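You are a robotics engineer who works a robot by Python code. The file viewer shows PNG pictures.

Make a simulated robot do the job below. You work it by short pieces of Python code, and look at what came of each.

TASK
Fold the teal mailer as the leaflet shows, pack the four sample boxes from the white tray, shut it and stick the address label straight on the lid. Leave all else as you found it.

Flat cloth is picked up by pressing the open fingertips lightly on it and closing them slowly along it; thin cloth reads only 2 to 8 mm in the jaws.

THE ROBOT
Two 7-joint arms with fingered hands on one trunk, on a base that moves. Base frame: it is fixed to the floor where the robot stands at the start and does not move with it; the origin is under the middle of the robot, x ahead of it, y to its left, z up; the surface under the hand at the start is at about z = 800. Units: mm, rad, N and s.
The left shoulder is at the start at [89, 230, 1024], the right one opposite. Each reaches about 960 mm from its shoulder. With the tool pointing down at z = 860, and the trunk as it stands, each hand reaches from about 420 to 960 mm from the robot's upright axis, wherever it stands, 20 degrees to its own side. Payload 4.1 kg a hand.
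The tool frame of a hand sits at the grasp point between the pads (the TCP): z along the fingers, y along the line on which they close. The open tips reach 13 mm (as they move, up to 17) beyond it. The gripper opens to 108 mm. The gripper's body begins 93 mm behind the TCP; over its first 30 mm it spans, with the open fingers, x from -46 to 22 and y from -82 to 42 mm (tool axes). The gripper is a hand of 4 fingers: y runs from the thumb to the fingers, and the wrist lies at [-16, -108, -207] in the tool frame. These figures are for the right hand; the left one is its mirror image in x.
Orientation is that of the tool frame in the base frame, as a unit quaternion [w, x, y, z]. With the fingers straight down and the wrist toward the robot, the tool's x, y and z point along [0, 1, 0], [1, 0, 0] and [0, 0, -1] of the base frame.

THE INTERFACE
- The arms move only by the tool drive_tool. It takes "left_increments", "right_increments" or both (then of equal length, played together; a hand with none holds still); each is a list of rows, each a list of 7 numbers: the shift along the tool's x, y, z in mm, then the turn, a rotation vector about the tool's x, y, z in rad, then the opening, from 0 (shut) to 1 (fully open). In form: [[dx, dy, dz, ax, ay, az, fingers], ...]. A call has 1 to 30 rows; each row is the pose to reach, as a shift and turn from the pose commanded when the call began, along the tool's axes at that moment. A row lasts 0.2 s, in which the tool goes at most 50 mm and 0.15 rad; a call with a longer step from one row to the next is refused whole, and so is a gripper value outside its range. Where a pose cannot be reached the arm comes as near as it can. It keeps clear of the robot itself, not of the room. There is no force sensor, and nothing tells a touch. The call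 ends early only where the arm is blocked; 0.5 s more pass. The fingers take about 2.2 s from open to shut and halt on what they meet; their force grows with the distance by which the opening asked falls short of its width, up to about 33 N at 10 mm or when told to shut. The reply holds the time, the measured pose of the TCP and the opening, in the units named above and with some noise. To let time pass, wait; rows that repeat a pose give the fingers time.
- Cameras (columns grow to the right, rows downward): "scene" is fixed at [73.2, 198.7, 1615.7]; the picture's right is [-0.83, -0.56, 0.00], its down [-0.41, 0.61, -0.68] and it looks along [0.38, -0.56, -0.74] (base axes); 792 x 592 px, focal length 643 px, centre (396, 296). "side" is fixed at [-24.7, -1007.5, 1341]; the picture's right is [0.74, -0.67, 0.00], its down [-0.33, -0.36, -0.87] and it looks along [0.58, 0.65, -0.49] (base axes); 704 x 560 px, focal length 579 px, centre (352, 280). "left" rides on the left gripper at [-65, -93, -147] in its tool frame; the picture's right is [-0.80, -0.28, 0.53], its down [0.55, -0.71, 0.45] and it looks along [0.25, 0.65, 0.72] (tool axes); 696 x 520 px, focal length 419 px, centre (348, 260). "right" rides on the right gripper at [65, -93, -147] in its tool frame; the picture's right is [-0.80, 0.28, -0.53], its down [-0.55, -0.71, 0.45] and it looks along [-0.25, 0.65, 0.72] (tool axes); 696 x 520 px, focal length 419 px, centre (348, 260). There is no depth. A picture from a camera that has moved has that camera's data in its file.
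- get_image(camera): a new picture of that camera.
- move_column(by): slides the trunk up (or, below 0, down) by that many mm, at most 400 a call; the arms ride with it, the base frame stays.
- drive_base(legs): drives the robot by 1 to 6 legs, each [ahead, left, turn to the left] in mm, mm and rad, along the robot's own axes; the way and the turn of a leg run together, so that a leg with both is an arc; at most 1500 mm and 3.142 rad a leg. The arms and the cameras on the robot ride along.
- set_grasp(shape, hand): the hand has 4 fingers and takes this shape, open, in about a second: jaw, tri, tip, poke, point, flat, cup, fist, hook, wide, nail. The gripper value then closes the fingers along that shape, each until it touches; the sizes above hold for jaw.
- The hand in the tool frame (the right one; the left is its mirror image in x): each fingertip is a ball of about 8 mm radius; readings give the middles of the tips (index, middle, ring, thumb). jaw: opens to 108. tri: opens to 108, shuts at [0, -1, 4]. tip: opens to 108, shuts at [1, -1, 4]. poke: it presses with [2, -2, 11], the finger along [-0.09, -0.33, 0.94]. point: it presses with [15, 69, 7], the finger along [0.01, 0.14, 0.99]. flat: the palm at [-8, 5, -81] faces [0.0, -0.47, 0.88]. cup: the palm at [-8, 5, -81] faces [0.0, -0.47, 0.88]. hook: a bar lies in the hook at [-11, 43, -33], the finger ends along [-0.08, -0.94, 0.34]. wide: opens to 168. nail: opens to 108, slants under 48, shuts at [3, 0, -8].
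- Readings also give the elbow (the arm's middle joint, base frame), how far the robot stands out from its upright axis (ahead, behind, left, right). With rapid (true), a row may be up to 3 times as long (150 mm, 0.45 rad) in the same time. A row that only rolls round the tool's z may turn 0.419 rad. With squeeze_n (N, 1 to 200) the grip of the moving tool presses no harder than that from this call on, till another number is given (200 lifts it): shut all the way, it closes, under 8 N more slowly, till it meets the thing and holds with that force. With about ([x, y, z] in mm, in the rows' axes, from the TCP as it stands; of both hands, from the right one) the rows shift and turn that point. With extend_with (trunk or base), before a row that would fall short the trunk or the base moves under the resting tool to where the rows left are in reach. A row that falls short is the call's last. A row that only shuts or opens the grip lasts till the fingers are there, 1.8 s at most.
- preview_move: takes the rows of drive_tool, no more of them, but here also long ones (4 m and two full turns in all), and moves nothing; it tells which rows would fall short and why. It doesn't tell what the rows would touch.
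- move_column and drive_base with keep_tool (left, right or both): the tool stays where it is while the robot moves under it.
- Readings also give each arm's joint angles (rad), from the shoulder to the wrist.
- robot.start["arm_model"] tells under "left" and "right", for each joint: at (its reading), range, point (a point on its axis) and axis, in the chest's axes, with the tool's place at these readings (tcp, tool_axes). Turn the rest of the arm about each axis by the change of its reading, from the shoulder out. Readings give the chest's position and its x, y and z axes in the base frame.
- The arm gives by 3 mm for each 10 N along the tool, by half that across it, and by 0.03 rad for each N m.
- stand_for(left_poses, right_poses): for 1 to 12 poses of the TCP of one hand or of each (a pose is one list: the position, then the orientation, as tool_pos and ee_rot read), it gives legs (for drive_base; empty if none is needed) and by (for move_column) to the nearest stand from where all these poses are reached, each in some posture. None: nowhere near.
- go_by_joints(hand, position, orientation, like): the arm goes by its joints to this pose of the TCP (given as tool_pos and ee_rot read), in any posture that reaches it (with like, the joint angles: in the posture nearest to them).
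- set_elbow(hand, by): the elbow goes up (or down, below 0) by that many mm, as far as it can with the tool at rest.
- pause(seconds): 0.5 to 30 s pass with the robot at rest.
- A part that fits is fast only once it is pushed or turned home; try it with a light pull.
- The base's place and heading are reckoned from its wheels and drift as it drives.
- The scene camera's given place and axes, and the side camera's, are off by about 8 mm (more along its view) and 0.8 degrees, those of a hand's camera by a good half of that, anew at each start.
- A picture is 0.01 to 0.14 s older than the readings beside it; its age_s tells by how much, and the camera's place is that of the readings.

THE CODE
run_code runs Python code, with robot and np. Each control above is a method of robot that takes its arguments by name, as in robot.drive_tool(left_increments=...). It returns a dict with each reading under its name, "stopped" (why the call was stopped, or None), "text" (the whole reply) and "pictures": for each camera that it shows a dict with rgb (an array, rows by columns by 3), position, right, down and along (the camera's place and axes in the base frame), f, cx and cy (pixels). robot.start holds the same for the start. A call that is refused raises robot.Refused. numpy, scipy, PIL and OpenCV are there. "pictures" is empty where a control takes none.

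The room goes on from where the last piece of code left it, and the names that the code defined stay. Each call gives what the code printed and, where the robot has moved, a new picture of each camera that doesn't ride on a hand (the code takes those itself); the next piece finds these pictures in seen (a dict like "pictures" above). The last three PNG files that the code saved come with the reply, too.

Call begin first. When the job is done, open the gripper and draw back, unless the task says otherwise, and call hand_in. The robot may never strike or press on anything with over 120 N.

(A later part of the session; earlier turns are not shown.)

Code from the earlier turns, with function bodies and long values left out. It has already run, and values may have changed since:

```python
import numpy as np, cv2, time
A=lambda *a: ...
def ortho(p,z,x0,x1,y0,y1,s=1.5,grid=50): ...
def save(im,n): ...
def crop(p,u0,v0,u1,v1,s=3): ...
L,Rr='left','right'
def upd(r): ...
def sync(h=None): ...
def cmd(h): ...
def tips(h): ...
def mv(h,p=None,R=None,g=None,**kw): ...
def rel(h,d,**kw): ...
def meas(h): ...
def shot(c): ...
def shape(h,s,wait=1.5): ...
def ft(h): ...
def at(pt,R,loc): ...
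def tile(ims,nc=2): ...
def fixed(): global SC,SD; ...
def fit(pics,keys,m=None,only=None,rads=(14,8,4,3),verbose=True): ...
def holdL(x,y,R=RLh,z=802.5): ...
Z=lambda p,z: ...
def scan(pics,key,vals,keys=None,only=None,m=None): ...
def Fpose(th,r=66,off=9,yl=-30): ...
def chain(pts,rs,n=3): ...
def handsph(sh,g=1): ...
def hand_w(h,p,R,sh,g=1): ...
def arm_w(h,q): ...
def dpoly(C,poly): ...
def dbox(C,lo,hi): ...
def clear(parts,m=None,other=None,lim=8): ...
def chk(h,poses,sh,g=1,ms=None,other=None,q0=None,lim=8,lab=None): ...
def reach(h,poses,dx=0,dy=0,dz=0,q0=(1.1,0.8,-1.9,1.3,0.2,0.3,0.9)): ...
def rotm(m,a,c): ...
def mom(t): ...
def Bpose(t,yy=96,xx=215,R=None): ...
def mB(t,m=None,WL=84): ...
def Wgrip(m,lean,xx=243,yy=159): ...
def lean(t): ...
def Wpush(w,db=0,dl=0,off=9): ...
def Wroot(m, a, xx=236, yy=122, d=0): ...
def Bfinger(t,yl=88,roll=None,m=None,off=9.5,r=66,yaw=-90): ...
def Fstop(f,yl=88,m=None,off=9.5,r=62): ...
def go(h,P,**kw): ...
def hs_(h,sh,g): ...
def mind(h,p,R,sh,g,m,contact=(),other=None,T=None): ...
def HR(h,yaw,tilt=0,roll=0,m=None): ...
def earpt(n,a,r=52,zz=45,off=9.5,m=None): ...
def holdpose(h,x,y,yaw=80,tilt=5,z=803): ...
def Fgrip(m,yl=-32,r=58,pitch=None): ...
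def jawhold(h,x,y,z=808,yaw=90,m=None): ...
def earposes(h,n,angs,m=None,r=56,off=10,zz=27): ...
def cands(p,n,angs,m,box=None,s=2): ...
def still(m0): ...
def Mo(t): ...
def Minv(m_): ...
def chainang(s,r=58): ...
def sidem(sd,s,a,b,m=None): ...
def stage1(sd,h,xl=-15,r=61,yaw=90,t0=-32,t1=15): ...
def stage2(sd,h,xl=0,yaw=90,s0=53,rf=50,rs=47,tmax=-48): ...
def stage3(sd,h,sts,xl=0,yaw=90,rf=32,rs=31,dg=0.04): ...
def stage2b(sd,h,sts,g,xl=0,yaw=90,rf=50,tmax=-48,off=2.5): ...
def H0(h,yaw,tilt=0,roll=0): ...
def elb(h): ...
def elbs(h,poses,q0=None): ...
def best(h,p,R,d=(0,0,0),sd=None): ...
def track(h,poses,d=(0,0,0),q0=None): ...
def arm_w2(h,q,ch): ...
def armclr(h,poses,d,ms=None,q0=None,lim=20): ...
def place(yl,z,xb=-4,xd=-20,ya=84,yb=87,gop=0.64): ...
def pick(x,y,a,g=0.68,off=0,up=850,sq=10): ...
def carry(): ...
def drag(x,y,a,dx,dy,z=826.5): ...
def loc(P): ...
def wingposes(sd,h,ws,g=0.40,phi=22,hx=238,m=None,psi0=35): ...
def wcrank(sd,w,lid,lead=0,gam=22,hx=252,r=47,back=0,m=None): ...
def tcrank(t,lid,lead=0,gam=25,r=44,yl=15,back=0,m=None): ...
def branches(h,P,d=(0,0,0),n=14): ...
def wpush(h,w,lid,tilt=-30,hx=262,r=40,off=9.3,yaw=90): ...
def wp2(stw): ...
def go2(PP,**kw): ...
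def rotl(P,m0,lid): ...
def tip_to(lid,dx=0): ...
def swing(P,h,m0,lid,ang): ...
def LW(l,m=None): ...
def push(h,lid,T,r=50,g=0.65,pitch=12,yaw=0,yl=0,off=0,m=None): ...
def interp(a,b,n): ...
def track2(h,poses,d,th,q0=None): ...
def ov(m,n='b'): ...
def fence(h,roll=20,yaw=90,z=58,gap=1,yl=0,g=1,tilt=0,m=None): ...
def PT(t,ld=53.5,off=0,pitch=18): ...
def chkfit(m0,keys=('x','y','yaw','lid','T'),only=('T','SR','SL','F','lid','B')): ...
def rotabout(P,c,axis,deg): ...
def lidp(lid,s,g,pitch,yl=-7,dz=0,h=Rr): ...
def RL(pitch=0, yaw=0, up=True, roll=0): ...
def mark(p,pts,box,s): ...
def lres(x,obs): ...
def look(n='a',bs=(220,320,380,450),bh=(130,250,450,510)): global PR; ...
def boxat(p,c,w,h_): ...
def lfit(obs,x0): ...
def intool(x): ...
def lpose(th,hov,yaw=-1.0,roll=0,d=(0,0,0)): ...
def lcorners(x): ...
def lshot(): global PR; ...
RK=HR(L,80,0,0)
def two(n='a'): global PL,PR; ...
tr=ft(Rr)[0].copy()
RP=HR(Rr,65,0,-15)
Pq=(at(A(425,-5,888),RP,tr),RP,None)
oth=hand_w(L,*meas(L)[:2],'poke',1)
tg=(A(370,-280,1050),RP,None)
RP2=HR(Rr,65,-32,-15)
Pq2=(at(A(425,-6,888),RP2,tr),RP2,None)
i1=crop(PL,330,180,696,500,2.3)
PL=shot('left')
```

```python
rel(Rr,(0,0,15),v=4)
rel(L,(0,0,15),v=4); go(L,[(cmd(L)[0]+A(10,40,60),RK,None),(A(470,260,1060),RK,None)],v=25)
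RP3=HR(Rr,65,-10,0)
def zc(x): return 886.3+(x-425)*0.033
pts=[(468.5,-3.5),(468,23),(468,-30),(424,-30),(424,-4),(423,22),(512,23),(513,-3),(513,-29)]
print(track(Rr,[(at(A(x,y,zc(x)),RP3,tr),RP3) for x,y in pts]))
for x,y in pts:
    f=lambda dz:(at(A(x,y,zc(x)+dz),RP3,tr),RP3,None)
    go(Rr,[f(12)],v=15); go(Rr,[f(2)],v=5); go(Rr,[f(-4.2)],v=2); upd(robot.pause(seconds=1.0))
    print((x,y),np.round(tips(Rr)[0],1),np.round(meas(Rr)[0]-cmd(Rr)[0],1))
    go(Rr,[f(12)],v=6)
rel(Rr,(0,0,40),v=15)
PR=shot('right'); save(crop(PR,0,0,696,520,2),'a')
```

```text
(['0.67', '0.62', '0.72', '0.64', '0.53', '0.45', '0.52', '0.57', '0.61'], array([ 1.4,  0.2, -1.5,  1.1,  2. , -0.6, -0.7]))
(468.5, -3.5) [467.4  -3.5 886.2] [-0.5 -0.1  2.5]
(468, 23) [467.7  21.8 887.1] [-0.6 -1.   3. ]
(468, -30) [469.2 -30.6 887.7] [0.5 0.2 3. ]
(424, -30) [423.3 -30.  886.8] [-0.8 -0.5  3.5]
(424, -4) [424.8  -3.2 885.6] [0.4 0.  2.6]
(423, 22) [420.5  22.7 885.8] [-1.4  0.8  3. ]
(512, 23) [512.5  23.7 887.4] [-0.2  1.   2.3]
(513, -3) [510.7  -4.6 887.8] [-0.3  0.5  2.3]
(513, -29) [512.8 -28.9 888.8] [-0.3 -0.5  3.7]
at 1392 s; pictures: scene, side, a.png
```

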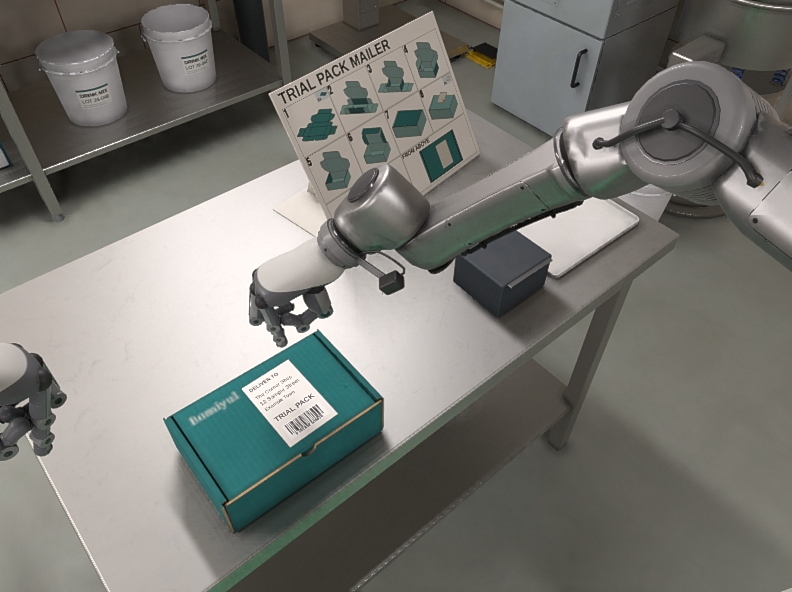

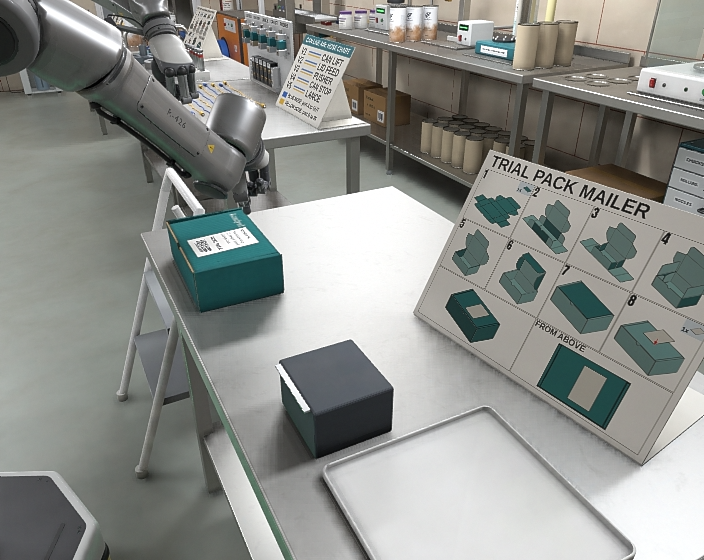

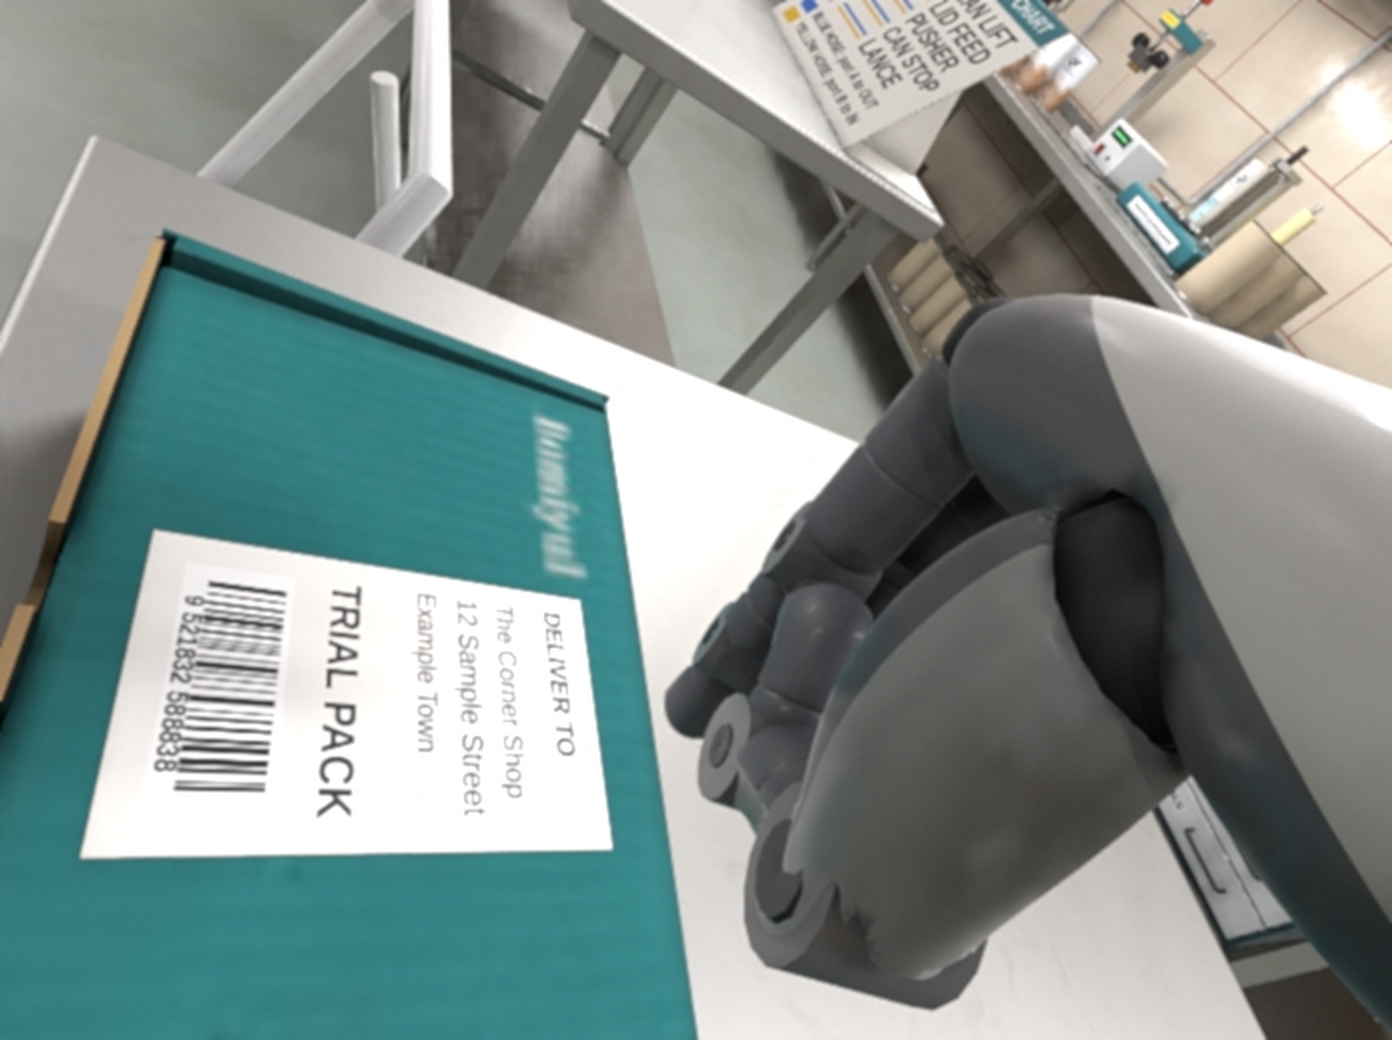

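```python
x,y=468.5,-3.5
f=lambda dz:(at(A(x,y,zc(x)+dz),RP3,tr),RP3,None)
go(Rr,[f(12)],v=15); go(Rr,[f(0)],v=5); go(Rr,[f(-7.5)],v=1.5); upd(robot.pause(seconds=2.0))
print(np.round(tips(Rr)[0],1),np.round(meas(Rr)[0]-cmd(Rr)[0],1))
go(Rr,[f(12)],v=4); go(Rr,[f(70)],v=15)
go(Rr,[(A(330,-260,1080),RP3,None)],v=25)
go(L,[(A(380,260,1090),RK,None)],v=25)
shape(Rr,'jaw'); shape(L,'jaw')
mv(Rr,g=1); mv(L,g=1)
r=robot.drive_base(legs=[[-100,0,0]]); upd(r); sync(); print(r['stopped'])
upd(robot.pause(seconds=10))
fixed()
save(ortho(SC,879,370,570,-130,170,4,1000),'a'); save(tile([crop(SD,150,190,300,320,5),crop(SC,150,320,400,537,3)]),'b')
for h in (L,Rr): print(h,np.round(meas(h)[0]),np.round(ft(h)[[0,3]],0).tolist())
```

```text
[468.6  -2.4 887.5] [-0.3  0.5  6.3]
None
left [ 287.  303. 1089.] [[-9.0, 61.0, 4.0], [6.0, -61.0, 2.0]]
right [ 238. -218. 1081.] [[8.0, 57.0, 4.0], [-8.0, -62.0, 2.0]]
at 1422 s; pictures: scene, side, a.png, b.png
```

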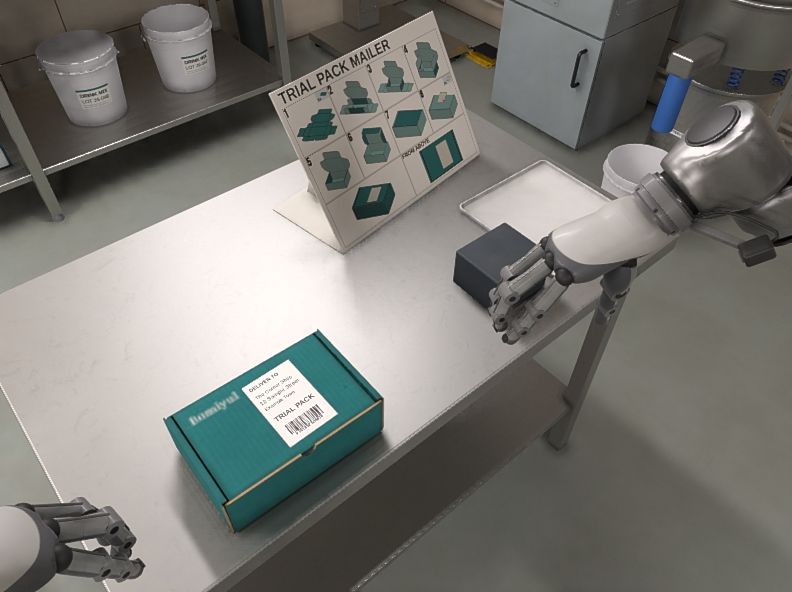

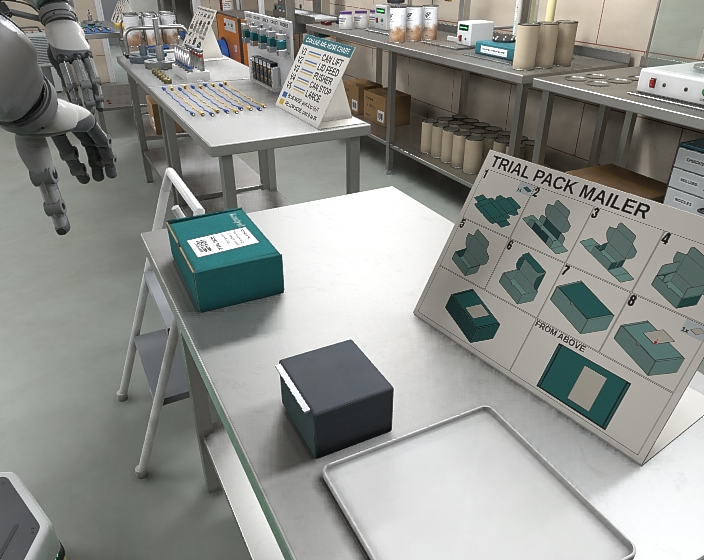

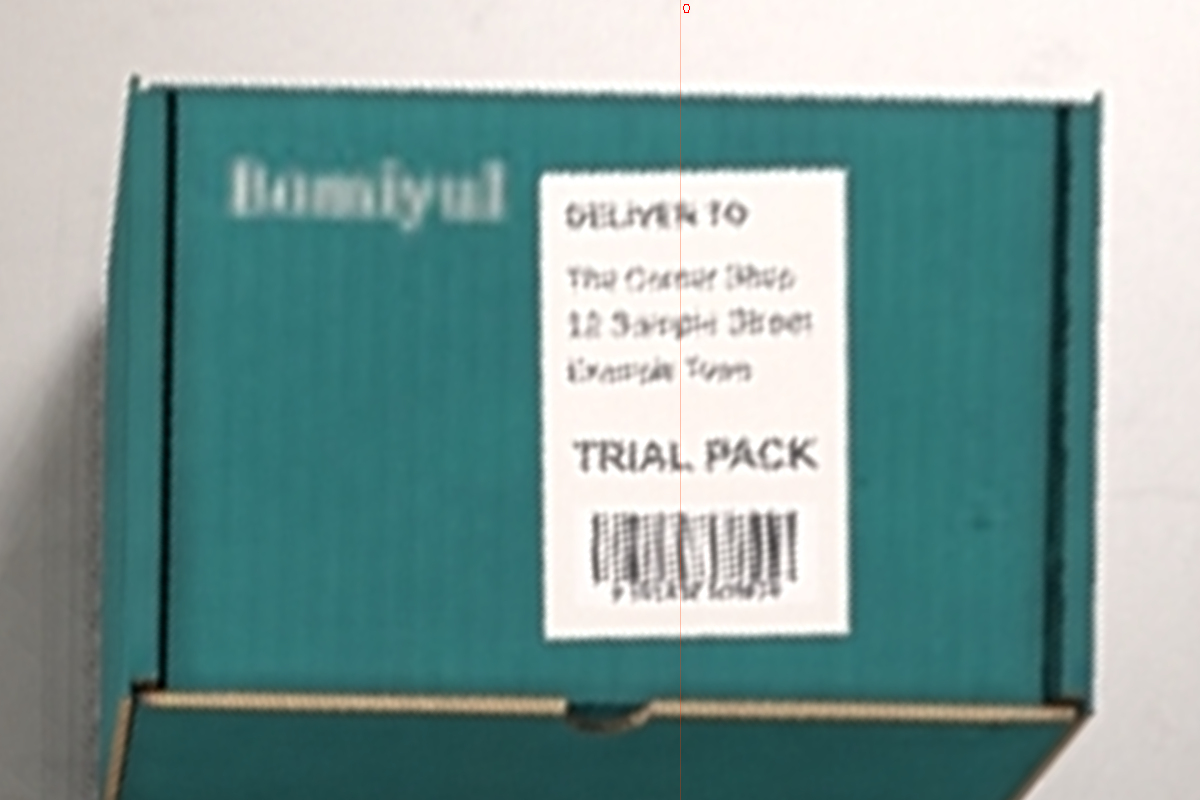

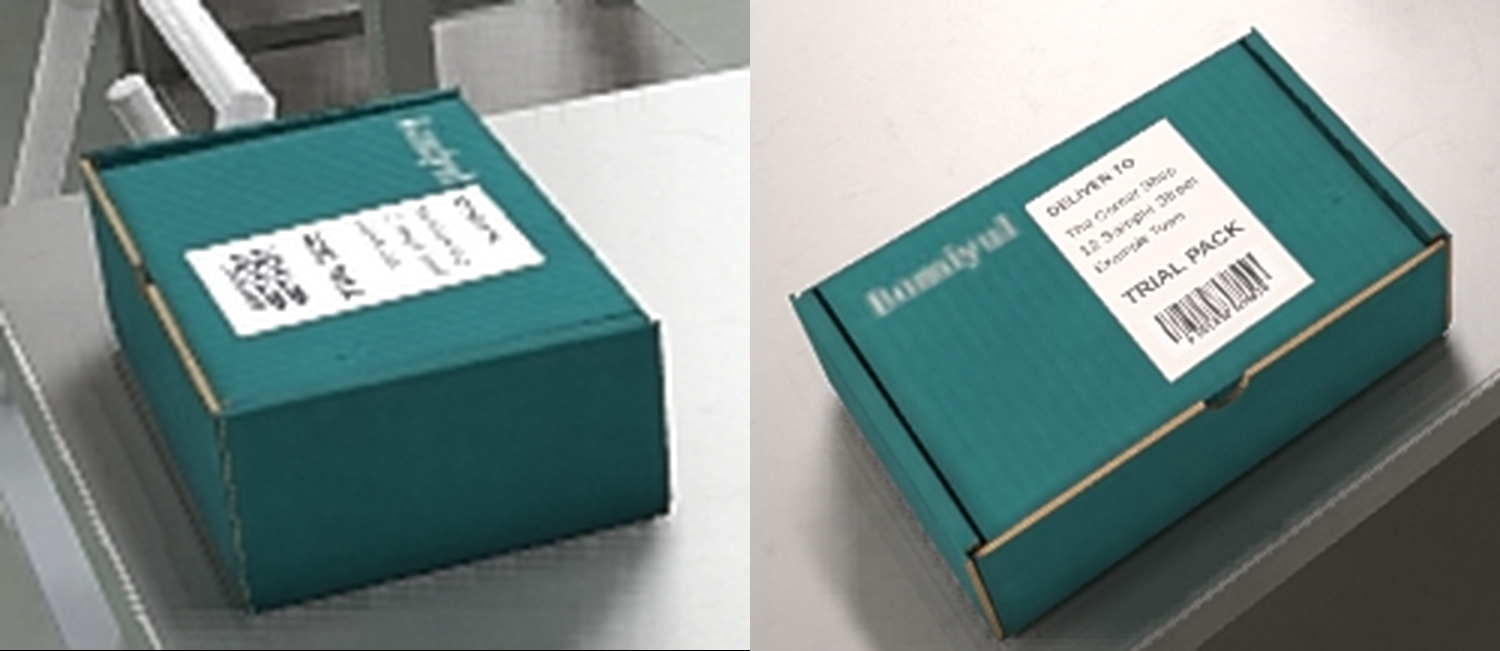

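```python
s0=robot.start['pictures']
save(tile([np.asarray(s0['side']['rgb']),np.asarray(robot.get_image(camera='side')['pictures']['side']['rgb'])]),'a')
save(tile([np.asarray(s0['scene']['rgb']),np.asarray(robot.get_image(camera='scene')['pictures']['scene']['rgb'])]),'b')
```

```text
at 1422 s; pictures: a.png, b.png
```

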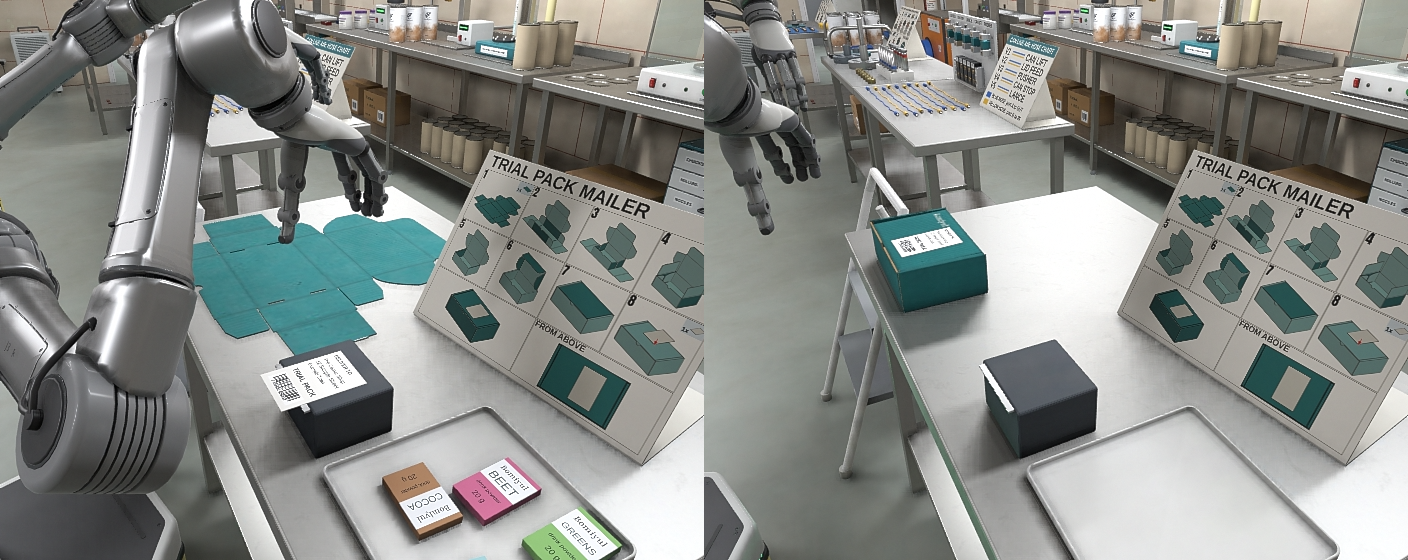

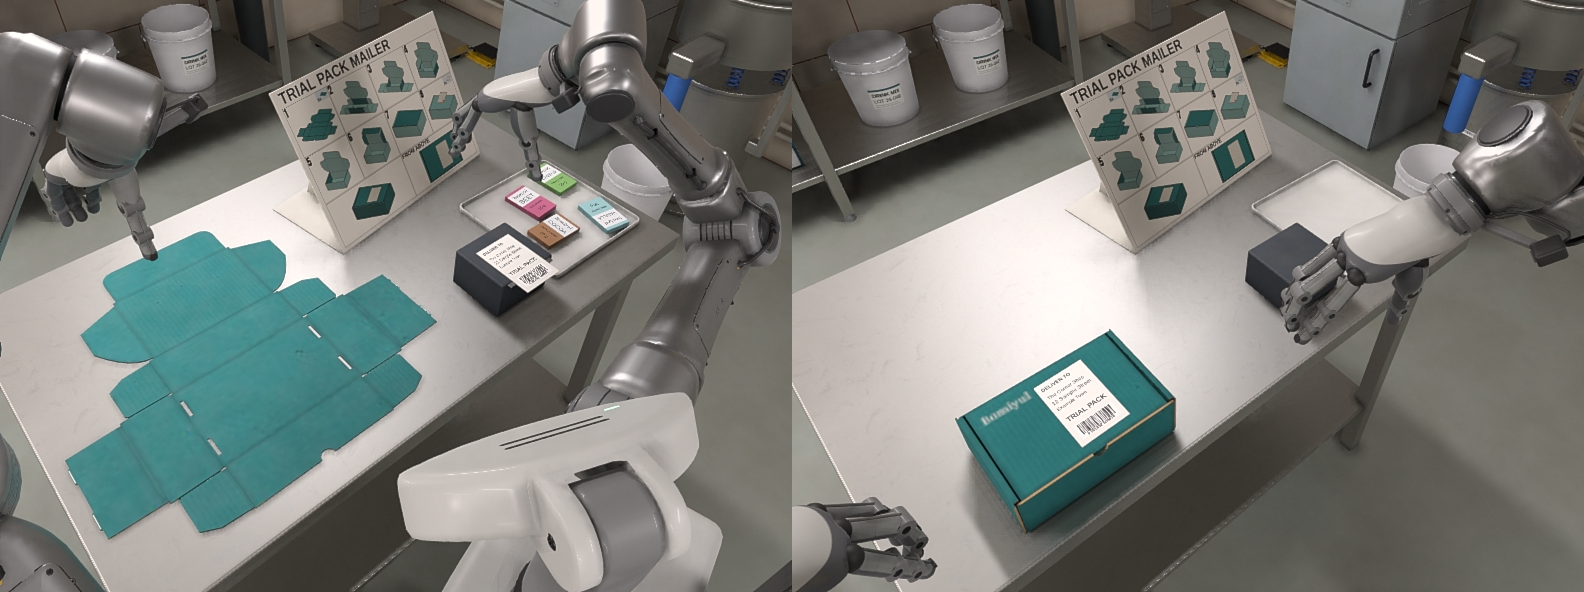

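Request:
hand_in()

```text
Handed in.
```

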